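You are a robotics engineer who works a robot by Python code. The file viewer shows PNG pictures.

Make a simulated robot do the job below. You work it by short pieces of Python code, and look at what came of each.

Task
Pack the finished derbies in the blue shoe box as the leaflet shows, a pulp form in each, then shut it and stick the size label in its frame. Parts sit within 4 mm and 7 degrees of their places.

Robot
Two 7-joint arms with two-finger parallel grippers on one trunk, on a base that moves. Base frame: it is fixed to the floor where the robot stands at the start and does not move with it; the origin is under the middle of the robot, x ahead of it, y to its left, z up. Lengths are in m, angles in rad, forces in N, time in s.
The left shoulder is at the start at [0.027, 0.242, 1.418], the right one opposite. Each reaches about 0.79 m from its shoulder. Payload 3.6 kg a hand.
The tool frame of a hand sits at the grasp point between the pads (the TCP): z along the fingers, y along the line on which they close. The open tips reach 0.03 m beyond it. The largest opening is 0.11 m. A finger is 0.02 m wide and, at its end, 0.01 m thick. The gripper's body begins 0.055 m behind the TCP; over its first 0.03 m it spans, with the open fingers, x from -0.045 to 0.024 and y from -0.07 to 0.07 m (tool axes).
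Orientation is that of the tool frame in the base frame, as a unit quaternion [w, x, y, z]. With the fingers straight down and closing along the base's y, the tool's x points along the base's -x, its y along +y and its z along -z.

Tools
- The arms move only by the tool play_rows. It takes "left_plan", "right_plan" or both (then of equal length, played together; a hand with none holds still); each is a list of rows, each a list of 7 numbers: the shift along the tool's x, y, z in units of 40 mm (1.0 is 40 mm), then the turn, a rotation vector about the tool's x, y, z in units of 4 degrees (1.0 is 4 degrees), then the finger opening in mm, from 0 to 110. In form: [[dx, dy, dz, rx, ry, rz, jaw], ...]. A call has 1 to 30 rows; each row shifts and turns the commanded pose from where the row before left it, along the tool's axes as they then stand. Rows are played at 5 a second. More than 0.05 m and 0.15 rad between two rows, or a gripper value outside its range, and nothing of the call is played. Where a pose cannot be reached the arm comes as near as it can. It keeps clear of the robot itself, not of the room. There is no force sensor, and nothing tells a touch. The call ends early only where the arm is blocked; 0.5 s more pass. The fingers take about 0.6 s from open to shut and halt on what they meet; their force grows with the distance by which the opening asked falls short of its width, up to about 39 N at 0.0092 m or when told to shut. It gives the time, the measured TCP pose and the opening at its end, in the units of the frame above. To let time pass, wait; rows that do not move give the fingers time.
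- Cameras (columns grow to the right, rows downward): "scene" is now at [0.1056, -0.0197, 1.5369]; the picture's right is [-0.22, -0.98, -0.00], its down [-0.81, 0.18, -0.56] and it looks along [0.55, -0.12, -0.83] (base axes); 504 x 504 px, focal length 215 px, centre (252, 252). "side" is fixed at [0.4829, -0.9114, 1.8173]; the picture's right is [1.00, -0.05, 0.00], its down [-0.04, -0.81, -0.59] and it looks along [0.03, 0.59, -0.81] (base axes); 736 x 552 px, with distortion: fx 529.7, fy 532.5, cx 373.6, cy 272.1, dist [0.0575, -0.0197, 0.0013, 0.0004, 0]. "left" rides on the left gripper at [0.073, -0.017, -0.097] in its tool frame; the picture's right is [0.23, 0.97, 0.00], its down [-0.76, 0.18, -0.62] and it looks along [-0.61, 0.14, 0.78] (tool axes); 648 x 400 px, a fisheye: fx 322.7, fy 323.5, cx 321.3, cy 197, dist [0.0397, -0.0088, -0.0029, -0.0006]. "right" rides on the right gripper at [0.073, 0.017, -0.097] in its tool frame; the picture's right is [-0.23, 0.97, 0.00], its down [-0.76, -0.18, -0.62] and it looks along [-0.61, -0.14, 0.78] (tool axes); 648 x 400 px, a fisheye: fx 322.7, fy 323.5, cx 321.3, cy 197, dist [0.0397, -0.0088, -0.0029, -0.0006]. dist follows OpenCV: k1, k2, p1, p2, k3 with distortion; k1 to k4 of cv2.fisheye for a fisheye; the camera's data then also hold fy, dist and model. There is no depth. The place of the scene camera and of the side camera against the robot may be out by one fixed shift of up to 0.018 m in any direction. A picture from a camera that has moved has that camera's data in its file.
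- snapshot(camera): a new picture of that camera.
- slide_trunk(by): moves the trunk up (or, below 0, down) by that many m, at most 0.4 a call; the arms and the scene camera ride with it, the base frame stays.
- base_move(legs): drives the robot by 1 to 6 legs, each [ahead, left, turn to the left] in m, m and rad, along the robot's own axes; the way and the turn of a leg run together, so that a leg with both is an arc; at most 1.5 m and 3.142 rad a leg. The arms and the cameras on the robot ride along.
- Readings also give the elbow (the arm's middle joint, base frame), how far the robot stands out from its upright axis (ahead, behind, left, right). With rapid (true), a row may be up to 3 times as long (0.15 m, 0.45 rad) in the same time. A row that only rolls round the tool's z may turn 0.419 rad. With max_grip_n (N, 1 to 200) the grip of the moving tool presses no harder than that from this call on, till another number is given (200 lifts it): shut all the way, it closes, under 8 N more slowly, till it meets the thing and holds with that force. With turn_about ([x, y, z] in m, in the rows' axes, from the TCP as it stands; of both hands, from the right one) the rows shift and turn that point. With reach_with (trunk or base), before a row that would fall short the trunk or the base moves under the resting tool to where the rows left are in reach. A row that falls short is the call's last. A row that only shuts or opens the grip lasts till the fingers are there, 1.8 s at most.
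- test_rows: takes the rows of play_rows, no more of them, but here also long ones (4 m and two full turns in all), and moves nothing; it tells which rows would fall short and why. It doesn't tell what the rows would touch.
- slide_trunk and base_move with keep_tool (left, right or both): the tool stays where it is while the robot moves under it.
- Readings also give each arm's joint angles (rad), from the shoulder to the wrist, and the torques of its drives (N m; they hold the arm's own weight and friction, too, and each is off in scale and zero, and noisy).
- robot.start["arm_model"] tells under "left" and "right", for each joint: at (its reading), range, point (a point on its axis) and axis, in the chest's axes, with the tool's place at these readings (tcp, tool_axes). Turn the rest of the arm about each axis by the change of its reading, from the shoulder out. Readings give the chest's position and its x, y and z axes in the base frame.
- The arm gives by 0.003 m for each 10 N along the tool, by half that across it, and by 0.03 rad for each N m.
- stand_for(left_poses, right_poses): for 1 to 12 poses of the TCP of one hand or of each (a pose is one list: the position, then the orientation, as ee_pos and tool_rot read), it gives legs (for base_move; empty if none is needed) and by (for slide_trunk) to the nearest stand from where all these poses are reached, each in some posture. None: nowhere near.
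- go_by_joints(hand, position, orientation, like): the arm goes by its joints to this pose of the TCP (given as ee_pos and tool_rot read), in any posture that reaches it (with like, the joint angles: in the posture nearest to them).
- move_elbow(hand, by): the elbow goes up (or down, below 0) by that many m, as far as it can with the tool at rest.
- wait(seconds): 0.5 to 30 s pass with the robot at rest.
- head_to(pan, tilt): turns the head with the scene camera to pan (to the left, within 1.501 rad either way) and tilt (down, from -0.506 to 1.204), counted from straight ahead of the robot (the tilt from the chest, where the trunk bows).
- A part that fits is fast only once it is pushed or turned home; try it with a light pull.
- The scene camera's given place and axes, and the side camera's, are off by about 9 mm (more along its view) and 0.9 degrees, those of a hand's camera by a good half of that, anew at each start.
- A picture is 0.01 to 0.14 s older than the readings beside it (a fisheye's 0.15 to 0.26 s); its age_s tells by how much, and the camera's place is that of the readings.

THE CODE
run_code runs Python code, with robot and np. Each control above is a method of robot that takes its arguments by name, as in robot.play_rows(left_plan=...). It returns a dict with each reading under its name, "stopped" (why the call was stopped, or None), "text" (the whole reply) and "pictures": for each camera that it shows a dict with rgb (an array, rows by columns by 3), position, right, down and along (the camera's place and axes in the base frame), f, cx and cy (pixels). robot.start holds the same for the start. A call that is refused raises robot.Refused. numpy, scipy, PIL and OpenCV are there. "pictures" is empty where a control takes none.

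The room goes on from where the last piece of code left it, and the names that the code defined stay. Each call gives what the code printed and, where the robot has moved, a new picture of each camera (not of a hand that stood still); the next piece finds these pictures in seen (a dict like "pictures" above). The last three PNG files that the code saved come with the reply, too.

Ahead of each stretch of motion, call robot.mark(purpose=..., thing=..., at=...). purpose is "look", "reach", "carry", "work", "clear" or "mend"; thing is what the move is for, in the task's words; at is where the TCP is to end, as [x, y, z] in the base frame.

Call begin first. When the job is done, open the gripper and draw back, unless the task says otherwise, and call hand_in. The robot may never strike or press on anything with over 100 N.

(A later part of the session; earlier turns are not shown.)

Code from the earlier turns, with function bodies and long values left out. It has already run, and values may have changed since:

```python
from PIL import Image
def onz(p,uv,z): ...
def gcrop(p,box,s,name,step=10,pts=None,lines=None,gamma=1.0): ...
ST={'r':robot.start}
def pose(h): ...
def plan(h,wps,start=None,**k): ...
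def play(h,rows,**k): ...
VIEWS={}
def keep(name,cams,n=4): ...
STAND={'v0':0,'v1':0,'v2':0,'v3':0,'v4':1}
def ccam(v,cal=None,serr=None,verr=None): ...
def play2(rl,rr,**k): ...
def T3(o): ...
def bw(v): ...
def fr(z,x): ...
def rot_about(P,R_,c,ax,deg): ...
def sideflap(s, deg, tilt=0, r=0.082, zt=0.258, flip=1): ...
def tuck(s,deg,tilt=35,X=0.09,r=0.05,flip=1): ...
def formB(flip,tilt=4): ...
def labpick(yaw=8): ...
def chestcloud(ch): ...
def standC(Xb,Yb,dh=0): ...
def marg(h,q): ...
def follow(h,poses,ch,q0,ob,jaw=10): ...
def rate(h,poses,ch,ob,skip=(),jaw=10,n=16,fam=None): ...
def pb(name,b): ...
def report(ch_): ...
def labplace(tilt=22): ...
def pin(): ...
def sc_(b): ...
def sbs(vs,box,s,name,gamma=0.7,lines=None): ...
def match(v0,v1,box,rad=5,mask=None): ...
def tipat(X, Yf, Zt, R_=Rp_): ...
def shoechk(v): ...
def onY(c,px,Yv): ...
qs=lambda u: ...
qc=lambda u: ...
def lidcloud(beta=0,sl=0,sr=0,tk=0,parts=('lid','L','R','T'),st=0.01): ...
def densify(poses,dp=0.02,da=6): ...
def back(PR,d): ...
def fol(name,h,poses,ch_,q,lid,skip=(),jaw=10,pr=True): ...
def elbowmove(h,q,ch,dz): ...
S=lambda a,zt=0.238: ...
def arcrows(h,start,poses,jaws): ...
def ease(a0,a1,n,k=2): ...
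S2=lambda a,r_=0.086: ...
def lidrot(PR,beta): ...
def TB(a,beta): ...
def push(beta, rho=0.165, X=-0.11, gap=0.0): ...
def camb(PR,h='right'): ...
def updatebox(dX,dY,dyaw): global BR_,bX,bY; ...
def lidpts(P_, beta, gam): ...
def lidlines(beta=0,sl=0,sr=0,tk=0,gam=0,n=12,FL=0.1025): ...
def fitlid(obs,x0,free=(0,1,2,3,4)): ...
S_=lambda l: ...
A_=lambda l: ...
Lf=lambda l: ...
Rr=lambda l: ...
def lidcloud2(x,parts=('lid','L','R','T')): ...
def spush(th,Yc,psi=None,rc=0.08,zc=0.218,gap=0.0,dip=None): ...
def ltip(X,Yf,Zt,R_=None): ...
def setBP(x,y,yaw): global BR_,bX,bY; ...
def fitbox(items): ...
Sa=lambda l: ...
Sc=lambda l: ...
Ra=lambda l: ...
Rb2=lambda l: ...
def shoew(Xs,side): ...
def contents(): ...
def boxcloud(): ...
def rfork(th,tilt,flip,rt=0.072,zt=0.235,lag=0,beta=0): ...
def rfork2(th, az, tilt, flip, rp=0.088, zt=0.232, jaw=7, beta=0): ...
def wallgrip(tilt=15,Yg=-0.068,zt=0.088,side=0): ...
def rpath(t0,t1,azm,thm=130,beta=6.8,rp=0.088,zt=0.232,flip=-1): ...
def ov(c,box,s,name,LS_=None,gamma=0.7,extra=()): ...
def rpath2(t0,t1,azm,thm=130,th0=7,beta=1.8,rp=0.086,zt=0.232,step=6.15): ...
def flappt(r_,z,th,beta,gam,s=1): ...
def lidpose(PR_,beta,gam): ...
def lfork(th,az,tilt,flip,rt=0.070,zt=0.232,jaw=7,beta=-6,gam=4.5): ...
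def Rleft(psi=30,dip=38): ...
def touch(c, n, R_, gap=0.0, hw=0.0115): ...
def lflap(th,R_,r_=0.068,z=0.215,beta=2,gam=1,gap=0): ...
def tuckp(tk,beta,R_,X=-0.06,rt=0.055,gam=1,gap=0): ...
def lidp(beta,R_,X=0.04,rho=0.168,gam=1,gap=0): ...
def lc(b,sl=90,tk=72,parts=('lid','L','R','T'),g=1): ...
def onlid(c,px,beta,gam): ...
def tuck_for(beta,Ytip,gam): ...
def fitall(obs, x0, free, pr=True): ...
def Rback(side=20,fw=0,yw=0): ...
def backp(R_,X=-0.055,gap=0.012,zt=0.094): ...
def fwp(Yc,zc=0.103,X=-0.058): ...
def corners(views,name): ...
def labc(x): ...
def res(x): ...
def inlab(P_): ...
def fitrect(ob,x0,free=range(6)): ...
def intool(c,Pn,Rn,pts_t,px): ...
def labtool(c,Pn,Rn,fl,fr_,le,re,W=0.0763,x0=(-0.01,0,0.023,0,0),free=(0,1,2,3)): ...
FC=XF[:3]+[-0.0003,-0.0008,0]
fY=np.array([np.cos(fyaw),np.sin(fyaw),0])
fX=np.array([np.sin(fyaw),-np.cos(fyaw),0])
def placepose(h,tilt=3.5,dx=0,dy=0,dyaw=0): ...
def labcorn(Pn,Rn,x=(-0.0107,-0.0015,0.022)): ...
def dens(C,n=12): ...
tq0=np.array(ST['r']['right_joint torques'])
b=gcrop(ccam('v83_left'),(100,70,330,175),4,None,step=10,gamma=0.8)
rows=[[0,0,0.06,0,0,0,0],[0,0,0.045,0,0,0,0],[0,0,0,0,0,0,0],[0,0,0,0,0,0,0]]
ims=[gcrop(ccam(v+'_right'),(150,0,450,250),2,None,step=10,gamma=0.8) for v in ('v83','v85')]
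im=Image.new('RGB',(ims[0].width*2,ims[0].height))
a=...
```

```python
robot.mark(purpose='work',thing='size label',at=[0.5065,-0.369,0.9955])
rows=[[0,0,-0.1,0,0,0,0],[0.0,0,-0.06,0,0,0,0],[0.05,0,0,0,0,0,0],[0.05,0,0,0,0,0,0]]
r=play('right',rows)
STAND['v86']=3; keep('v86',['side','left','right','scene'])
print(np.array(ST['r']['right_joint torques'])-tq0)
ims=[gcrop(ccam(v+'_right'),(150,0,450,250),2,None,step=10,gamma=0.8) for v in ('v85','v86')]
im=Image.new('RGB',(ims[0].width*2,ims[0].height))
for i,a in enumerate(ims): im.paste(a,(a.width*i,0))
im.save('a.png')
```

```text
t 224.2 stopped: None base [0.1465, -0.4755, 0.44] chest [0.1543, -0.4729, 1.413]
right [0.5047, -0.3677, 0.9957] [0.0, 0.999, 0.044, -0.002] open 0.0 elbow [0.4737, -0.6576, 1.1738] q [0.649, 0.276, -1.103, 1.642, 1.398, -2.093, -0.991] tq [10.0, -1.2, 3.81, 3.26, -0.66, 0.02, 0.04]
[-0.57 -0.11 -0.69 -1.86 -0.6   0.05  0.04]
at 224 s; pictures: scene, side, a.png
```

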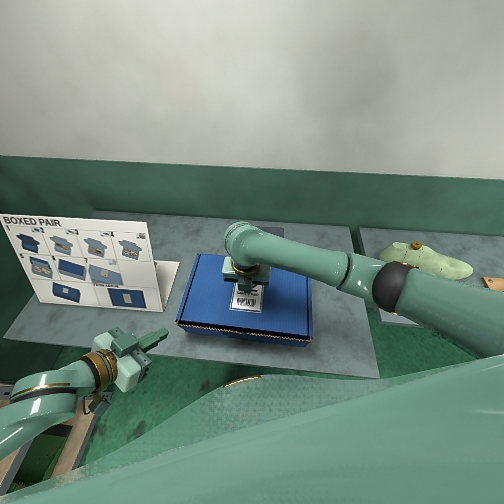

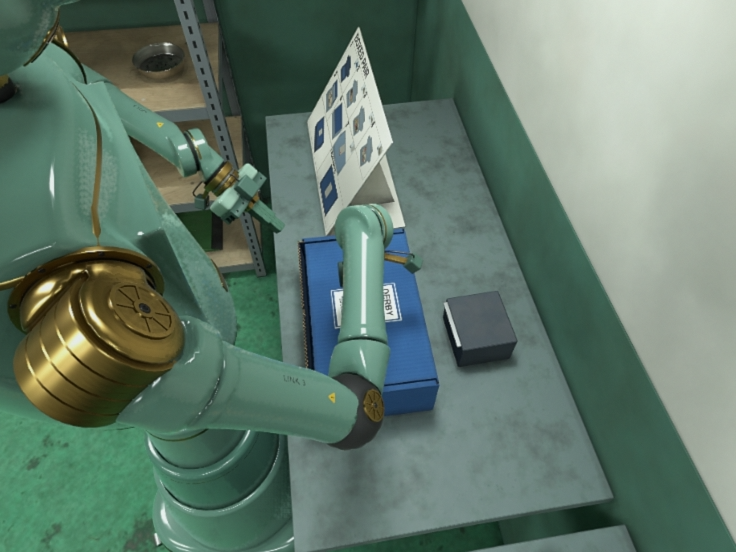

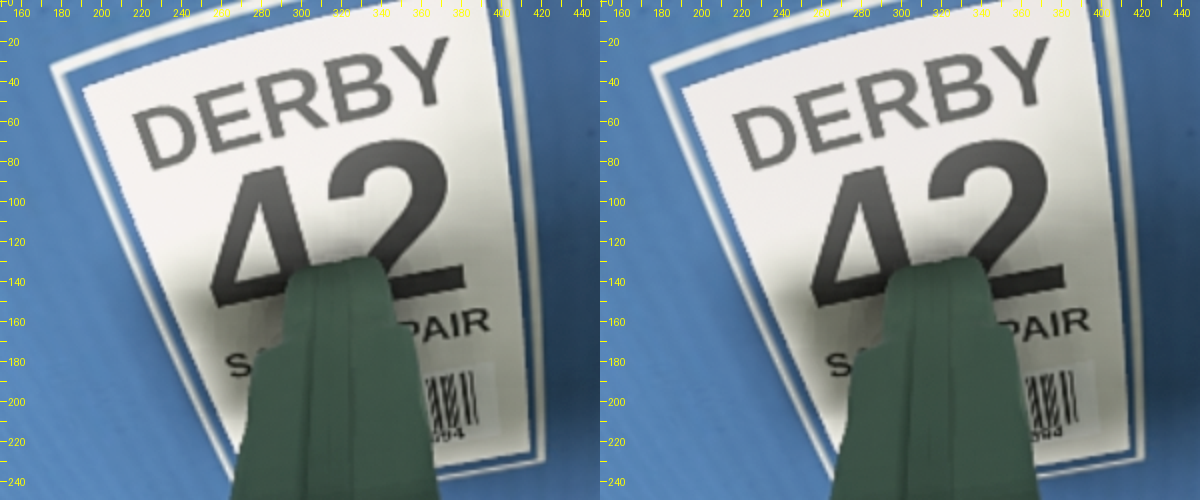

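```python
Pn,Rn=pose('right'); Pl,Rl=pose('left')
Pe=np.array([0.455,-0.47,1.14])
pre=[[0.025,0,-0.03,0,0,0,0],[0.025,0,-0.035,0,0,0,0]]
rowsR=pre+plan('right',[(Pn+[0,0,0.05],Rn,20),(Pe,Rn,90)],v=0.03,blend=0.03)
print(np.round(rowsR,2))
Ple=Pl-Rl[:,2]*0.04+[0,0,0.03]
print(Pl,Rl,Ple)
rowsL=plan('left',[(Ple,Rl,80)],n=len(rowsR))
print(np.round(rowsL,2))
print(robot.test_rows(right_plan=rowsR,left_plan=rowsL)['text'])
print(ST['r']['left_elbow'],ST['r']['left_joint angles'])
```

```text
[[ 0.02  0.   -0.03  0.    0.    0.    0.  ]
 [ 0.02  0.   -0.04  0.    0.    0.    0.  ]
 [-0.   -0.   -0.37  0.    0.    0.    5.9 ]
 [-0.04  0.07 -0.73  0.    0.    0.   18.45]
 [-0.23  0.37 -0.58  0.    0.    0.   32.72]
 [-0.29  0.49 -0.47  0.    0.    0.   46.69]
 [-0.29  0.49 -0.47  0.    0.    0.   60.66]
 [-0.29  0.49 -0.47  0.    0.    0.   74.63]
 [-0.22  0.36 -0.35  0.    0.    0.   85.11]
 [-0.1   0.17 -0.16  0.    0.    0.   90.  ]]
[ 0.3229 -0.1952  1.0216] [[-0.6059  0.4077  0.6831]
 [ 0.278   0.9131 -0.2984]
 [-0.7454  0.0091 -0.6666]] [ 0.2956 -0.1833  1.0783]
[[-0.03  0.   -0.09  0.    0.    0.    4.65]
 [-0.07  0.   -0.17  0.    0.    0.   13.95]
 [-0.07  0.   -0.17  0.    0.    0.   23.26]
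 [-0.07  0.   -0.17  0.    0.    0.   32.56]
 [-0.07  0.   -0.17  0.    0.    0.   41.86]
 [-0.07  0.   -0.17  0.    0.    0.   51.16]
 [-0.07  0.   -0.17  0.    0.    0.   60.47]
 [-0.07  0.   -0.17  0.    0.    0.   69.77]
 [-0.05  0.   -0.13  0.    0.    0.   76.74]
 [-0.02  0.   -0.06  0.    0.    0.   80.  ]]
every row is in reach
[-0.0511, -0.0112, 1.2403] [-0.157, 1.056, -0.728, 2.251, 0.534, -0.576, 0.375]
at 224 s; pictures: scene, side
```

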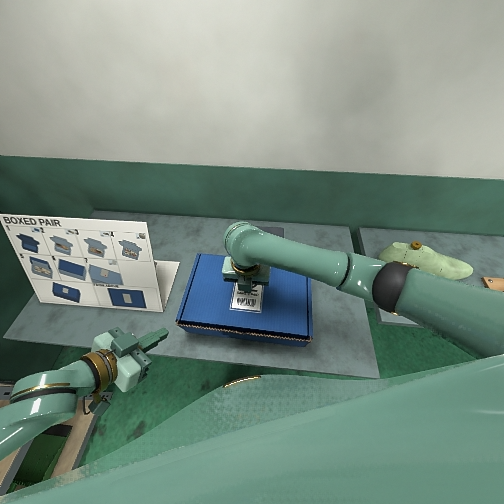

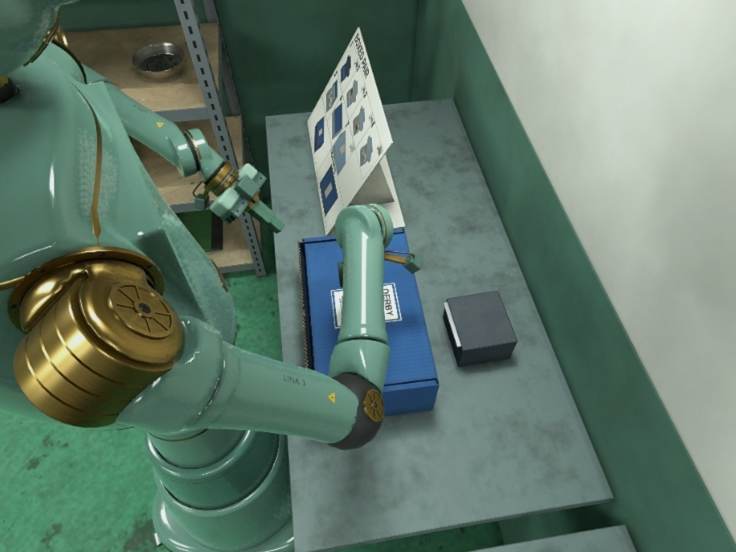

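```python
robot.mark(purpose='clear',thing='size label',at=[float(v) for v in Pe])
rowsL=[[0,0,0,0,0,0,float(x[6])] for x in rowsL]
r=play2(rowsL,rowsR)
STAND['v87']=3; keep('v87',['side','left','right','scene'])
ims=[gcrop(ccam(v+'_left'),(60,60,400,180),3,None,step=10,gamma=0.8) for v in ('v82','v87')]
im=Image.new('RGB',(ims[0].width,ims[0].height*2))
for i,a in enumerate(ims): im.paste(a,(0,a.height*i))
im.save('b.png')
gcrop(ccam('v87_scene'),(165,240,325,360),6,'a.png',step=10,gamma=0.8)
```

```text
t 226.5 stopped: None base [0.1465, -0.4755, 0.44] chest [0.155, -0.4724, 1.4132]
left [0.3227, -0.1956, 1.022] [0.4, 0.193, 0.892, -0.083] open 0.08 elbow [-0.0522, -0.013, 1.2426] q [-0.155, 1.058, -0.73, 2.25, 0.536, -0.572, 0.374] tq [4.2, 6.37, 4.18, 5.25, -0.07, 0.52, 0.0]
right [0.4573, -0.4708, 1.1408] [0.001, 0.999, 0.043, 0.001] open 0.0902 elbow [0.5422, -0.7366, 1.2529] q [0.927, 0.632, -1.21, 2.328, 2.037, -2.391, -0.354] tq [10.02, 0.73, 4.87, 2.8, 0.09, -0.1, 0.05]
at 227 s; pictures: scene, right, left, side, b.png, a.png
```

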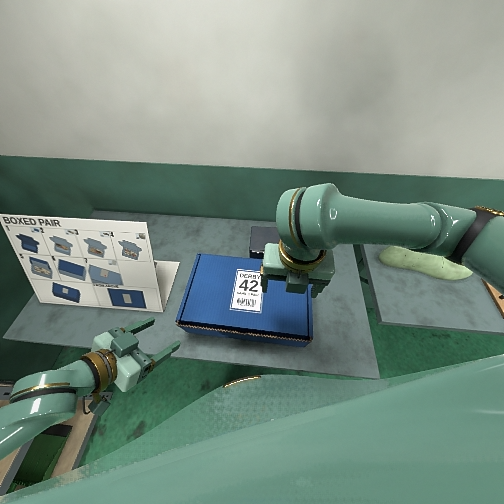

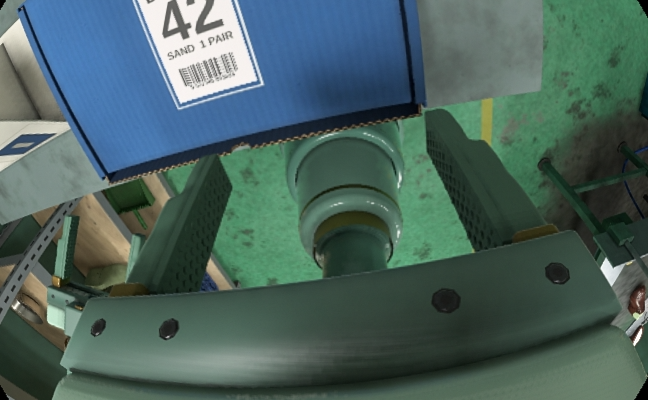

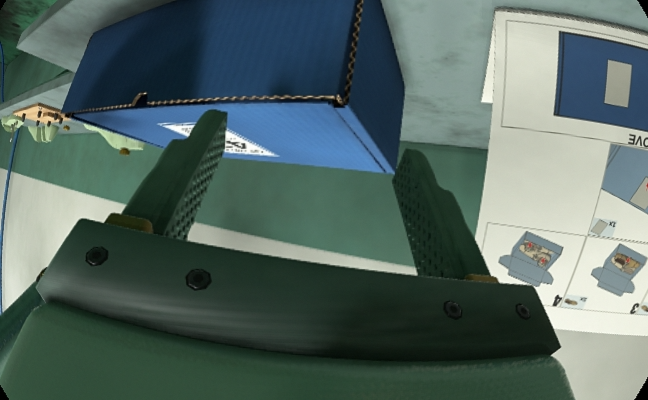

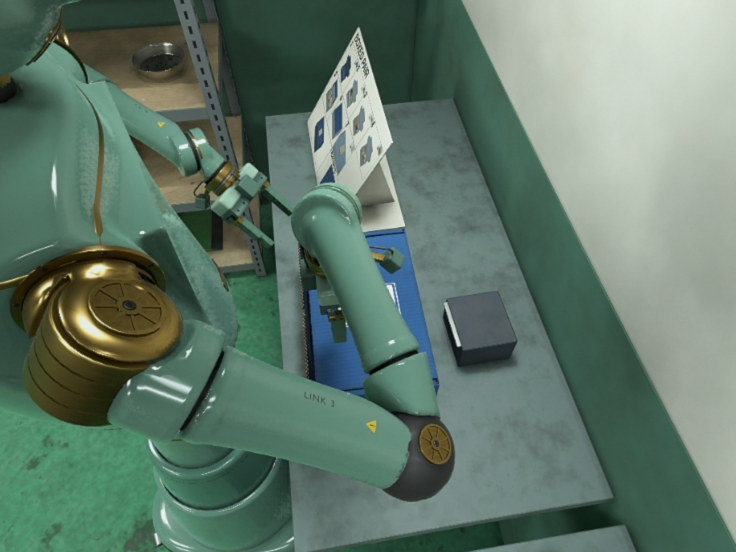

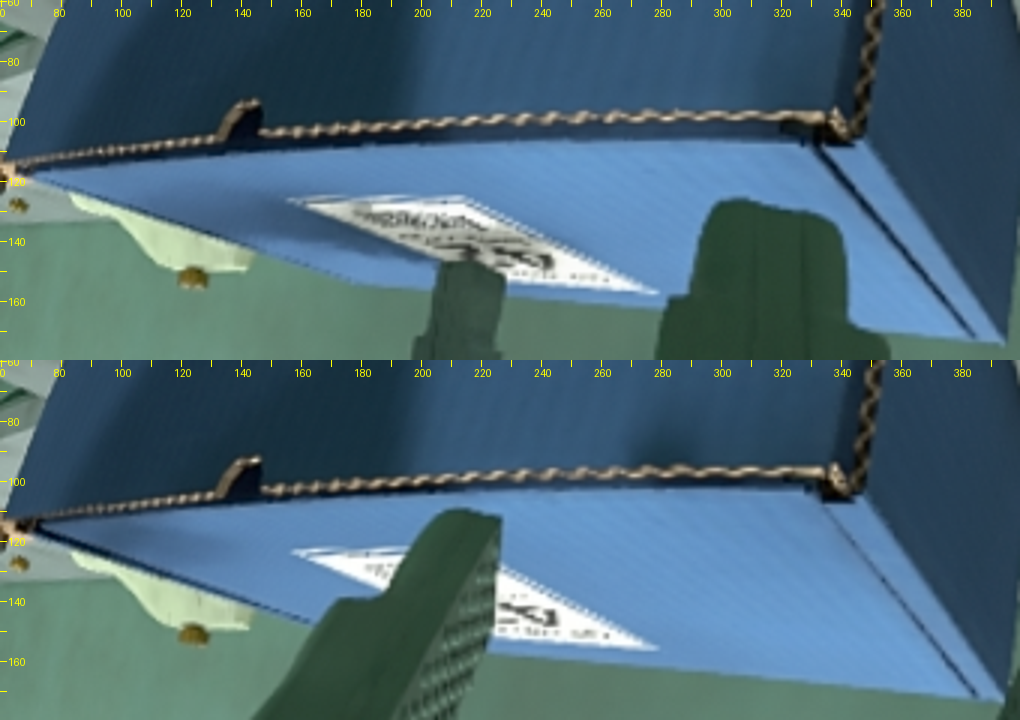

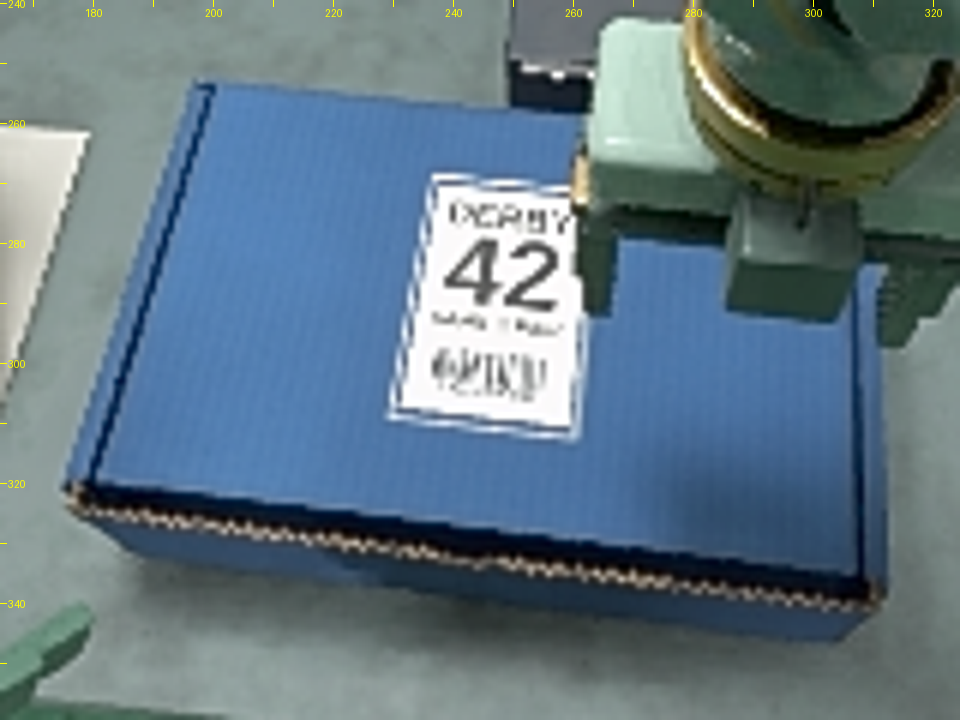

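```python
cR=ccam('v87_right')
gcrop(cR,(120,0,280,120),6,'a.png',step=5,gamma=0.9)
gcrop(ccam('v87_right'),(0,0,648,220),1.6,'b.png',step=20,gamma=0.8)
```

```text
at 227 s; pictures: a.png, b.png
```

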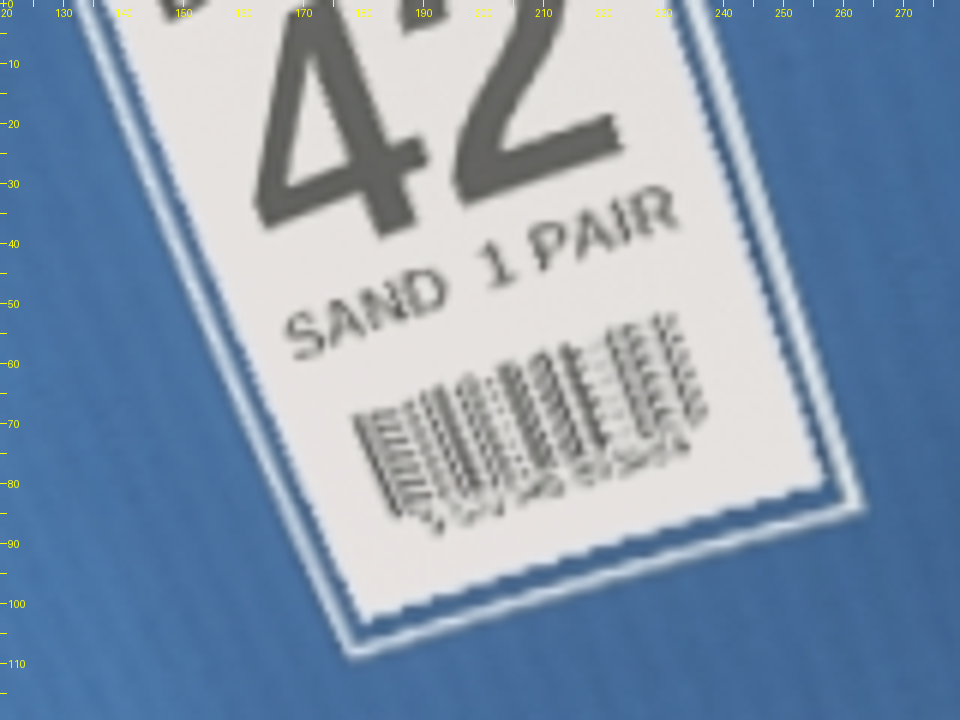

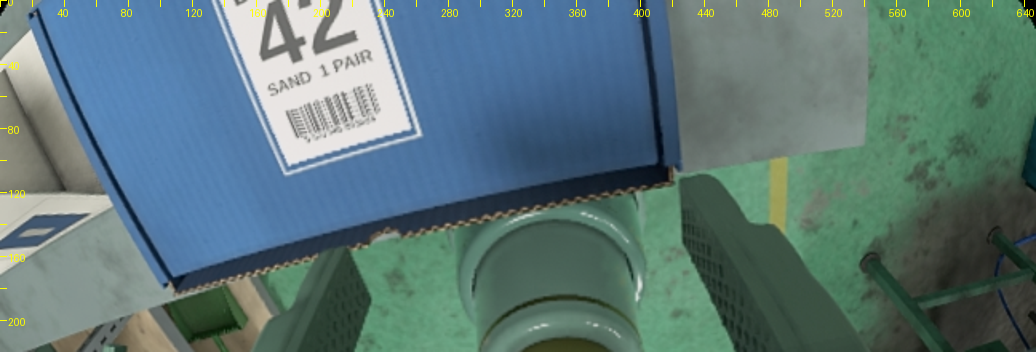

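```python
def ZZ(c,px,z): return np.array([np.asarray(onz(c,u,z)).ravel() for u in px])
def inF(P): return np.round(np.c_[(P-FC)@fY,(P-FC)@fX]*1000,1)
for v,zz,fr_,lb in (('v81_right',0.9674,[(242,187),(415,155)],[(246.5,179.2),(408.5,148)]),('v87_right',0.9645,[(178,108.3),(262.3,84)],[(180.5,103.2),(257,80)])):
    c=ccam(v); a=inF(ZZ(c,fr_,zz)); b=inF(ZZ(c,lb,zz+0.0005)); print(v,a.tolist(),b.tolist(),'offset of near edge mid',(b.mean(0)-a.mean(0)).round(1))
c=ccam('v82_right'); 
gcrop(c,(170,0,430,240),4,'a.png',step=5,gamma=0.9)
gcrop(cR,(330,85,440,140),9,'b.png',step=5,gamma=0.45)
gcrop(cR,(90,140,260,195),6,'c.png',step=5,gamma=0.45)
```

```text
v81_right [[-59.9, -43.8], [-59.5, 39.0]] [[-55.4, -39.6], [-54.7, 36.1]] offset of near edge mid [4.7 0.6]
v87_right [[-61.6, -41.7], [-61.6, 42.3]] [[-57.5, -36.8], [-56.9, 39.1]] offset of near edge mid [4.4 0.9]
at 227 s; pictures: a.png, b.png, c.png
```

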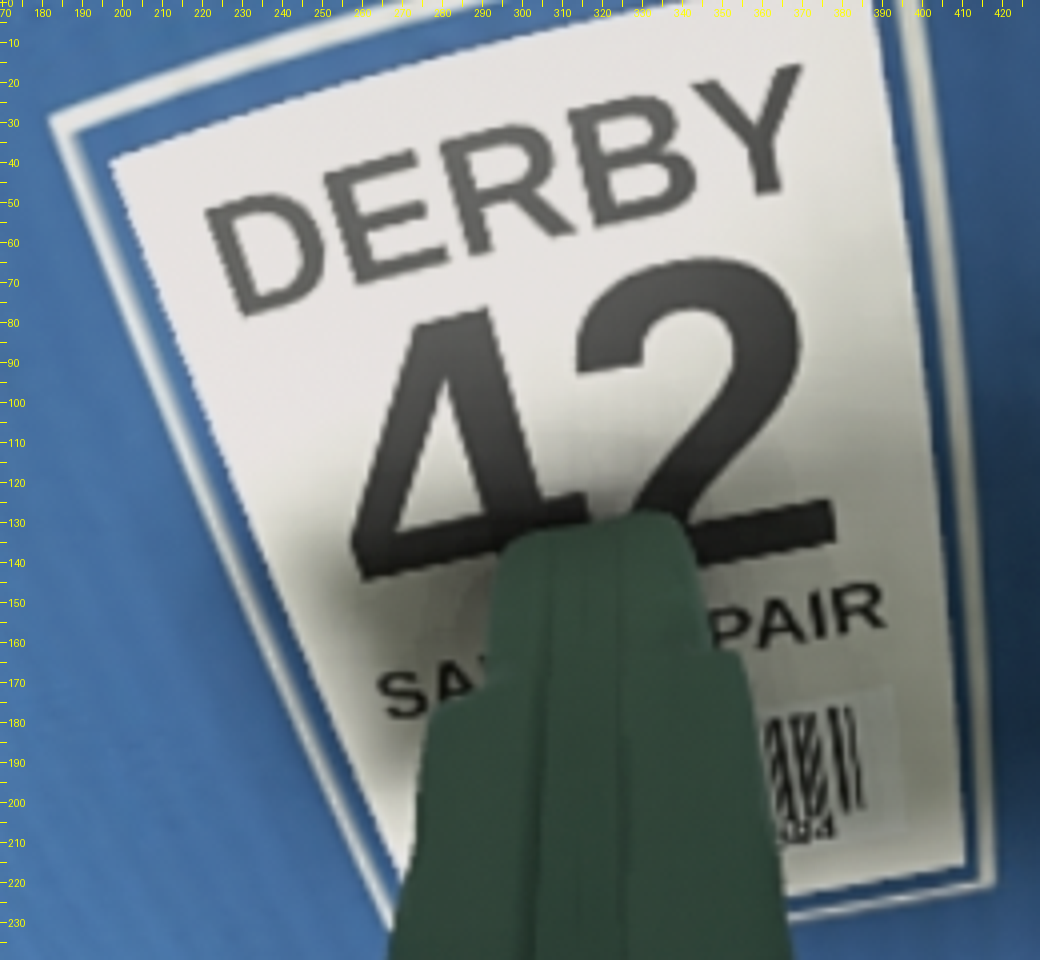

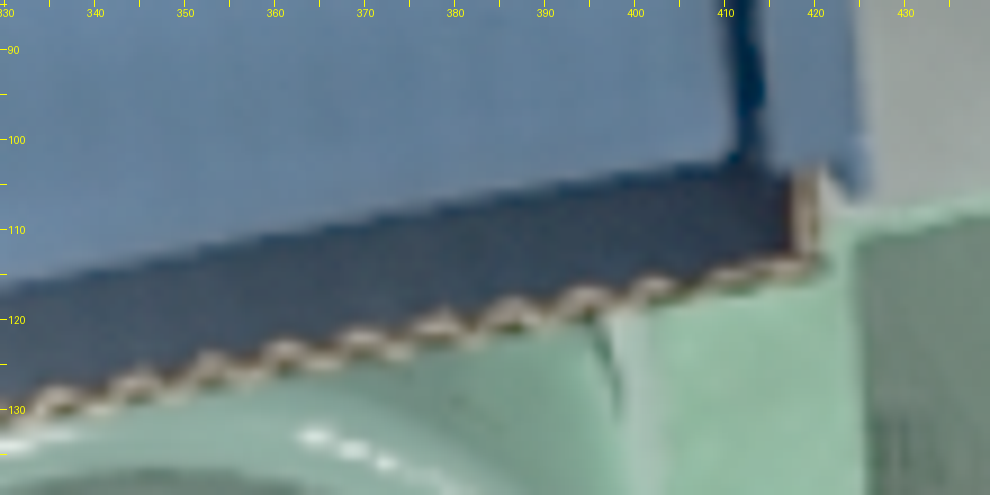

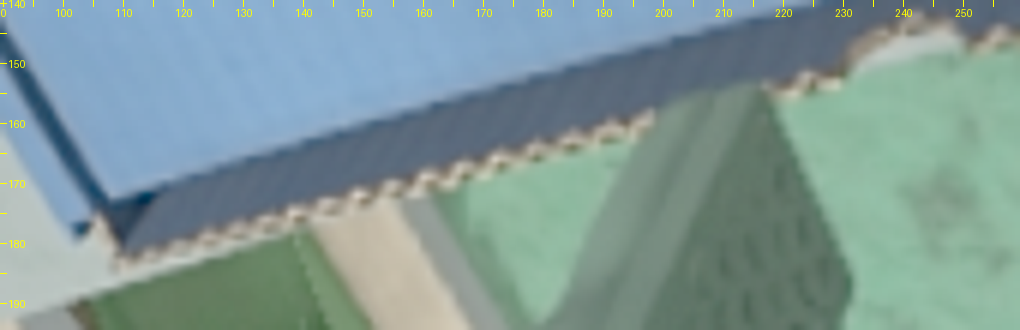

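```python
r=robot.wait(seconds=4)
STAND['v88']=3; keep('v88',['side','left','right','scene'])
a=VIEWS['v87_left']['rgb'].astype(float); b=VIEWS['v88_left']['rgb'].astype(float)
ims=[gcrop(VIEWS[v+'_left'],(60,70,400,180),3,None,step=10,gamma=0.8) for v in ('v87','v88')]
im=Image.new('RGB',(ims[0].width,ims[0].height*2))
for i,x in enumerate(ims): im.paste(x,(0,x.height*i))
im.save('b.png')
s0=robot.start['pictures']['side']['rgb']; s1=VIEWS['v88_side']['rgb']
Image.fromarray(np.hstack([s0,s1])).save('a.png')
```

```text
at 231 s; pictures: scene, side, b.png, a.png
```

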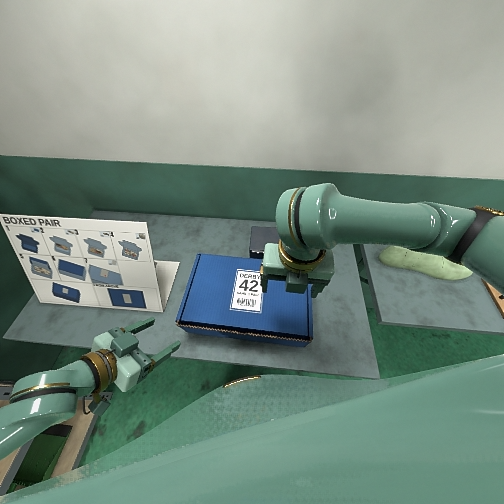

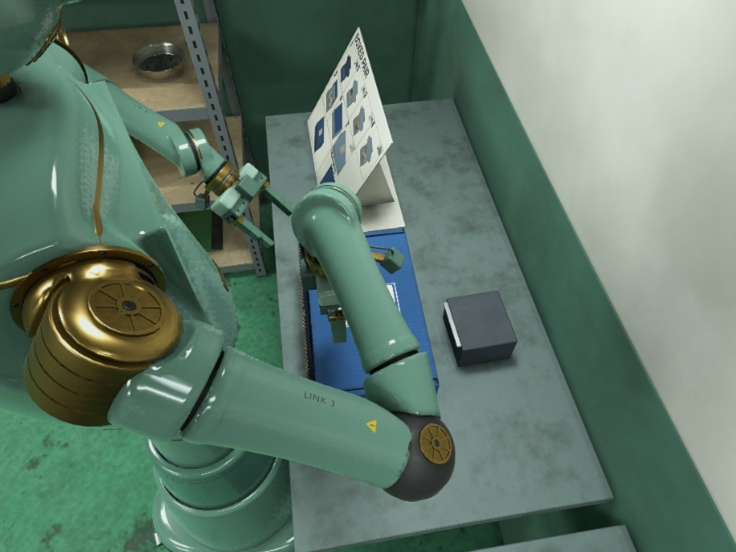

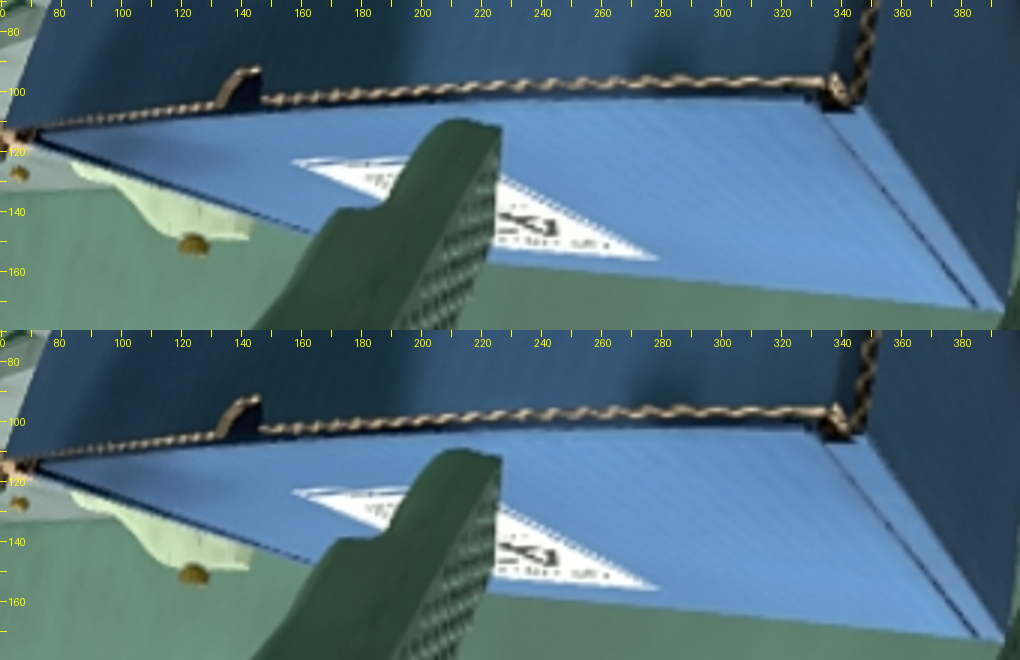

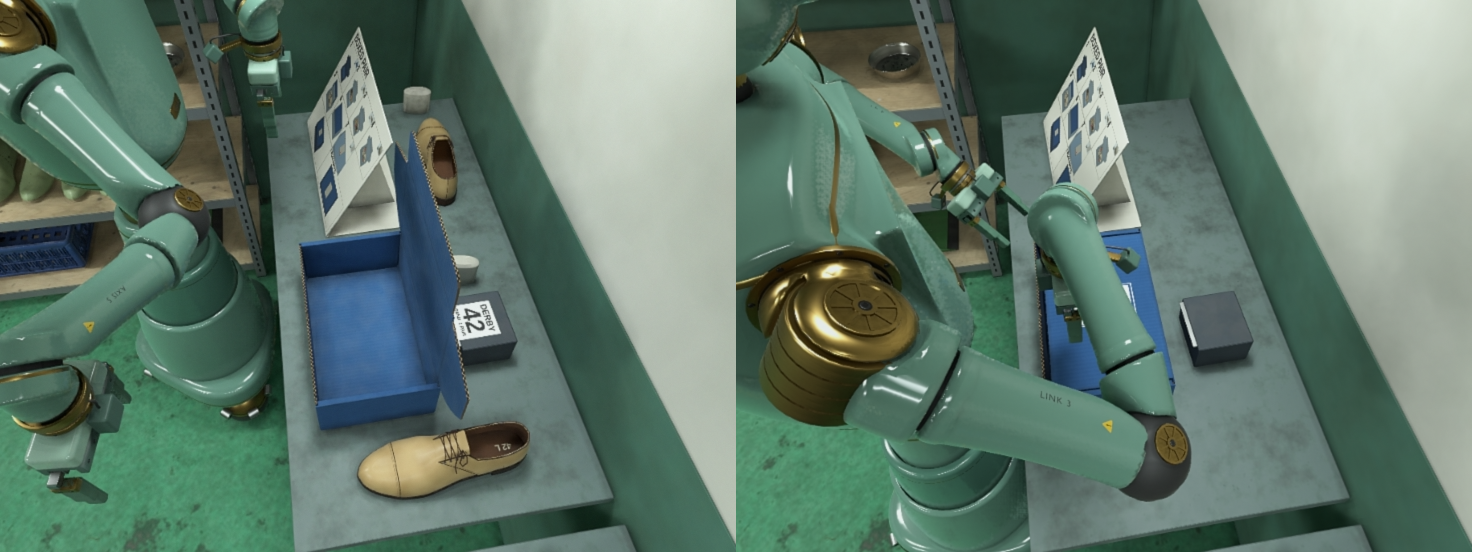

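Request:
hand_in()

```text
Handed in.
```

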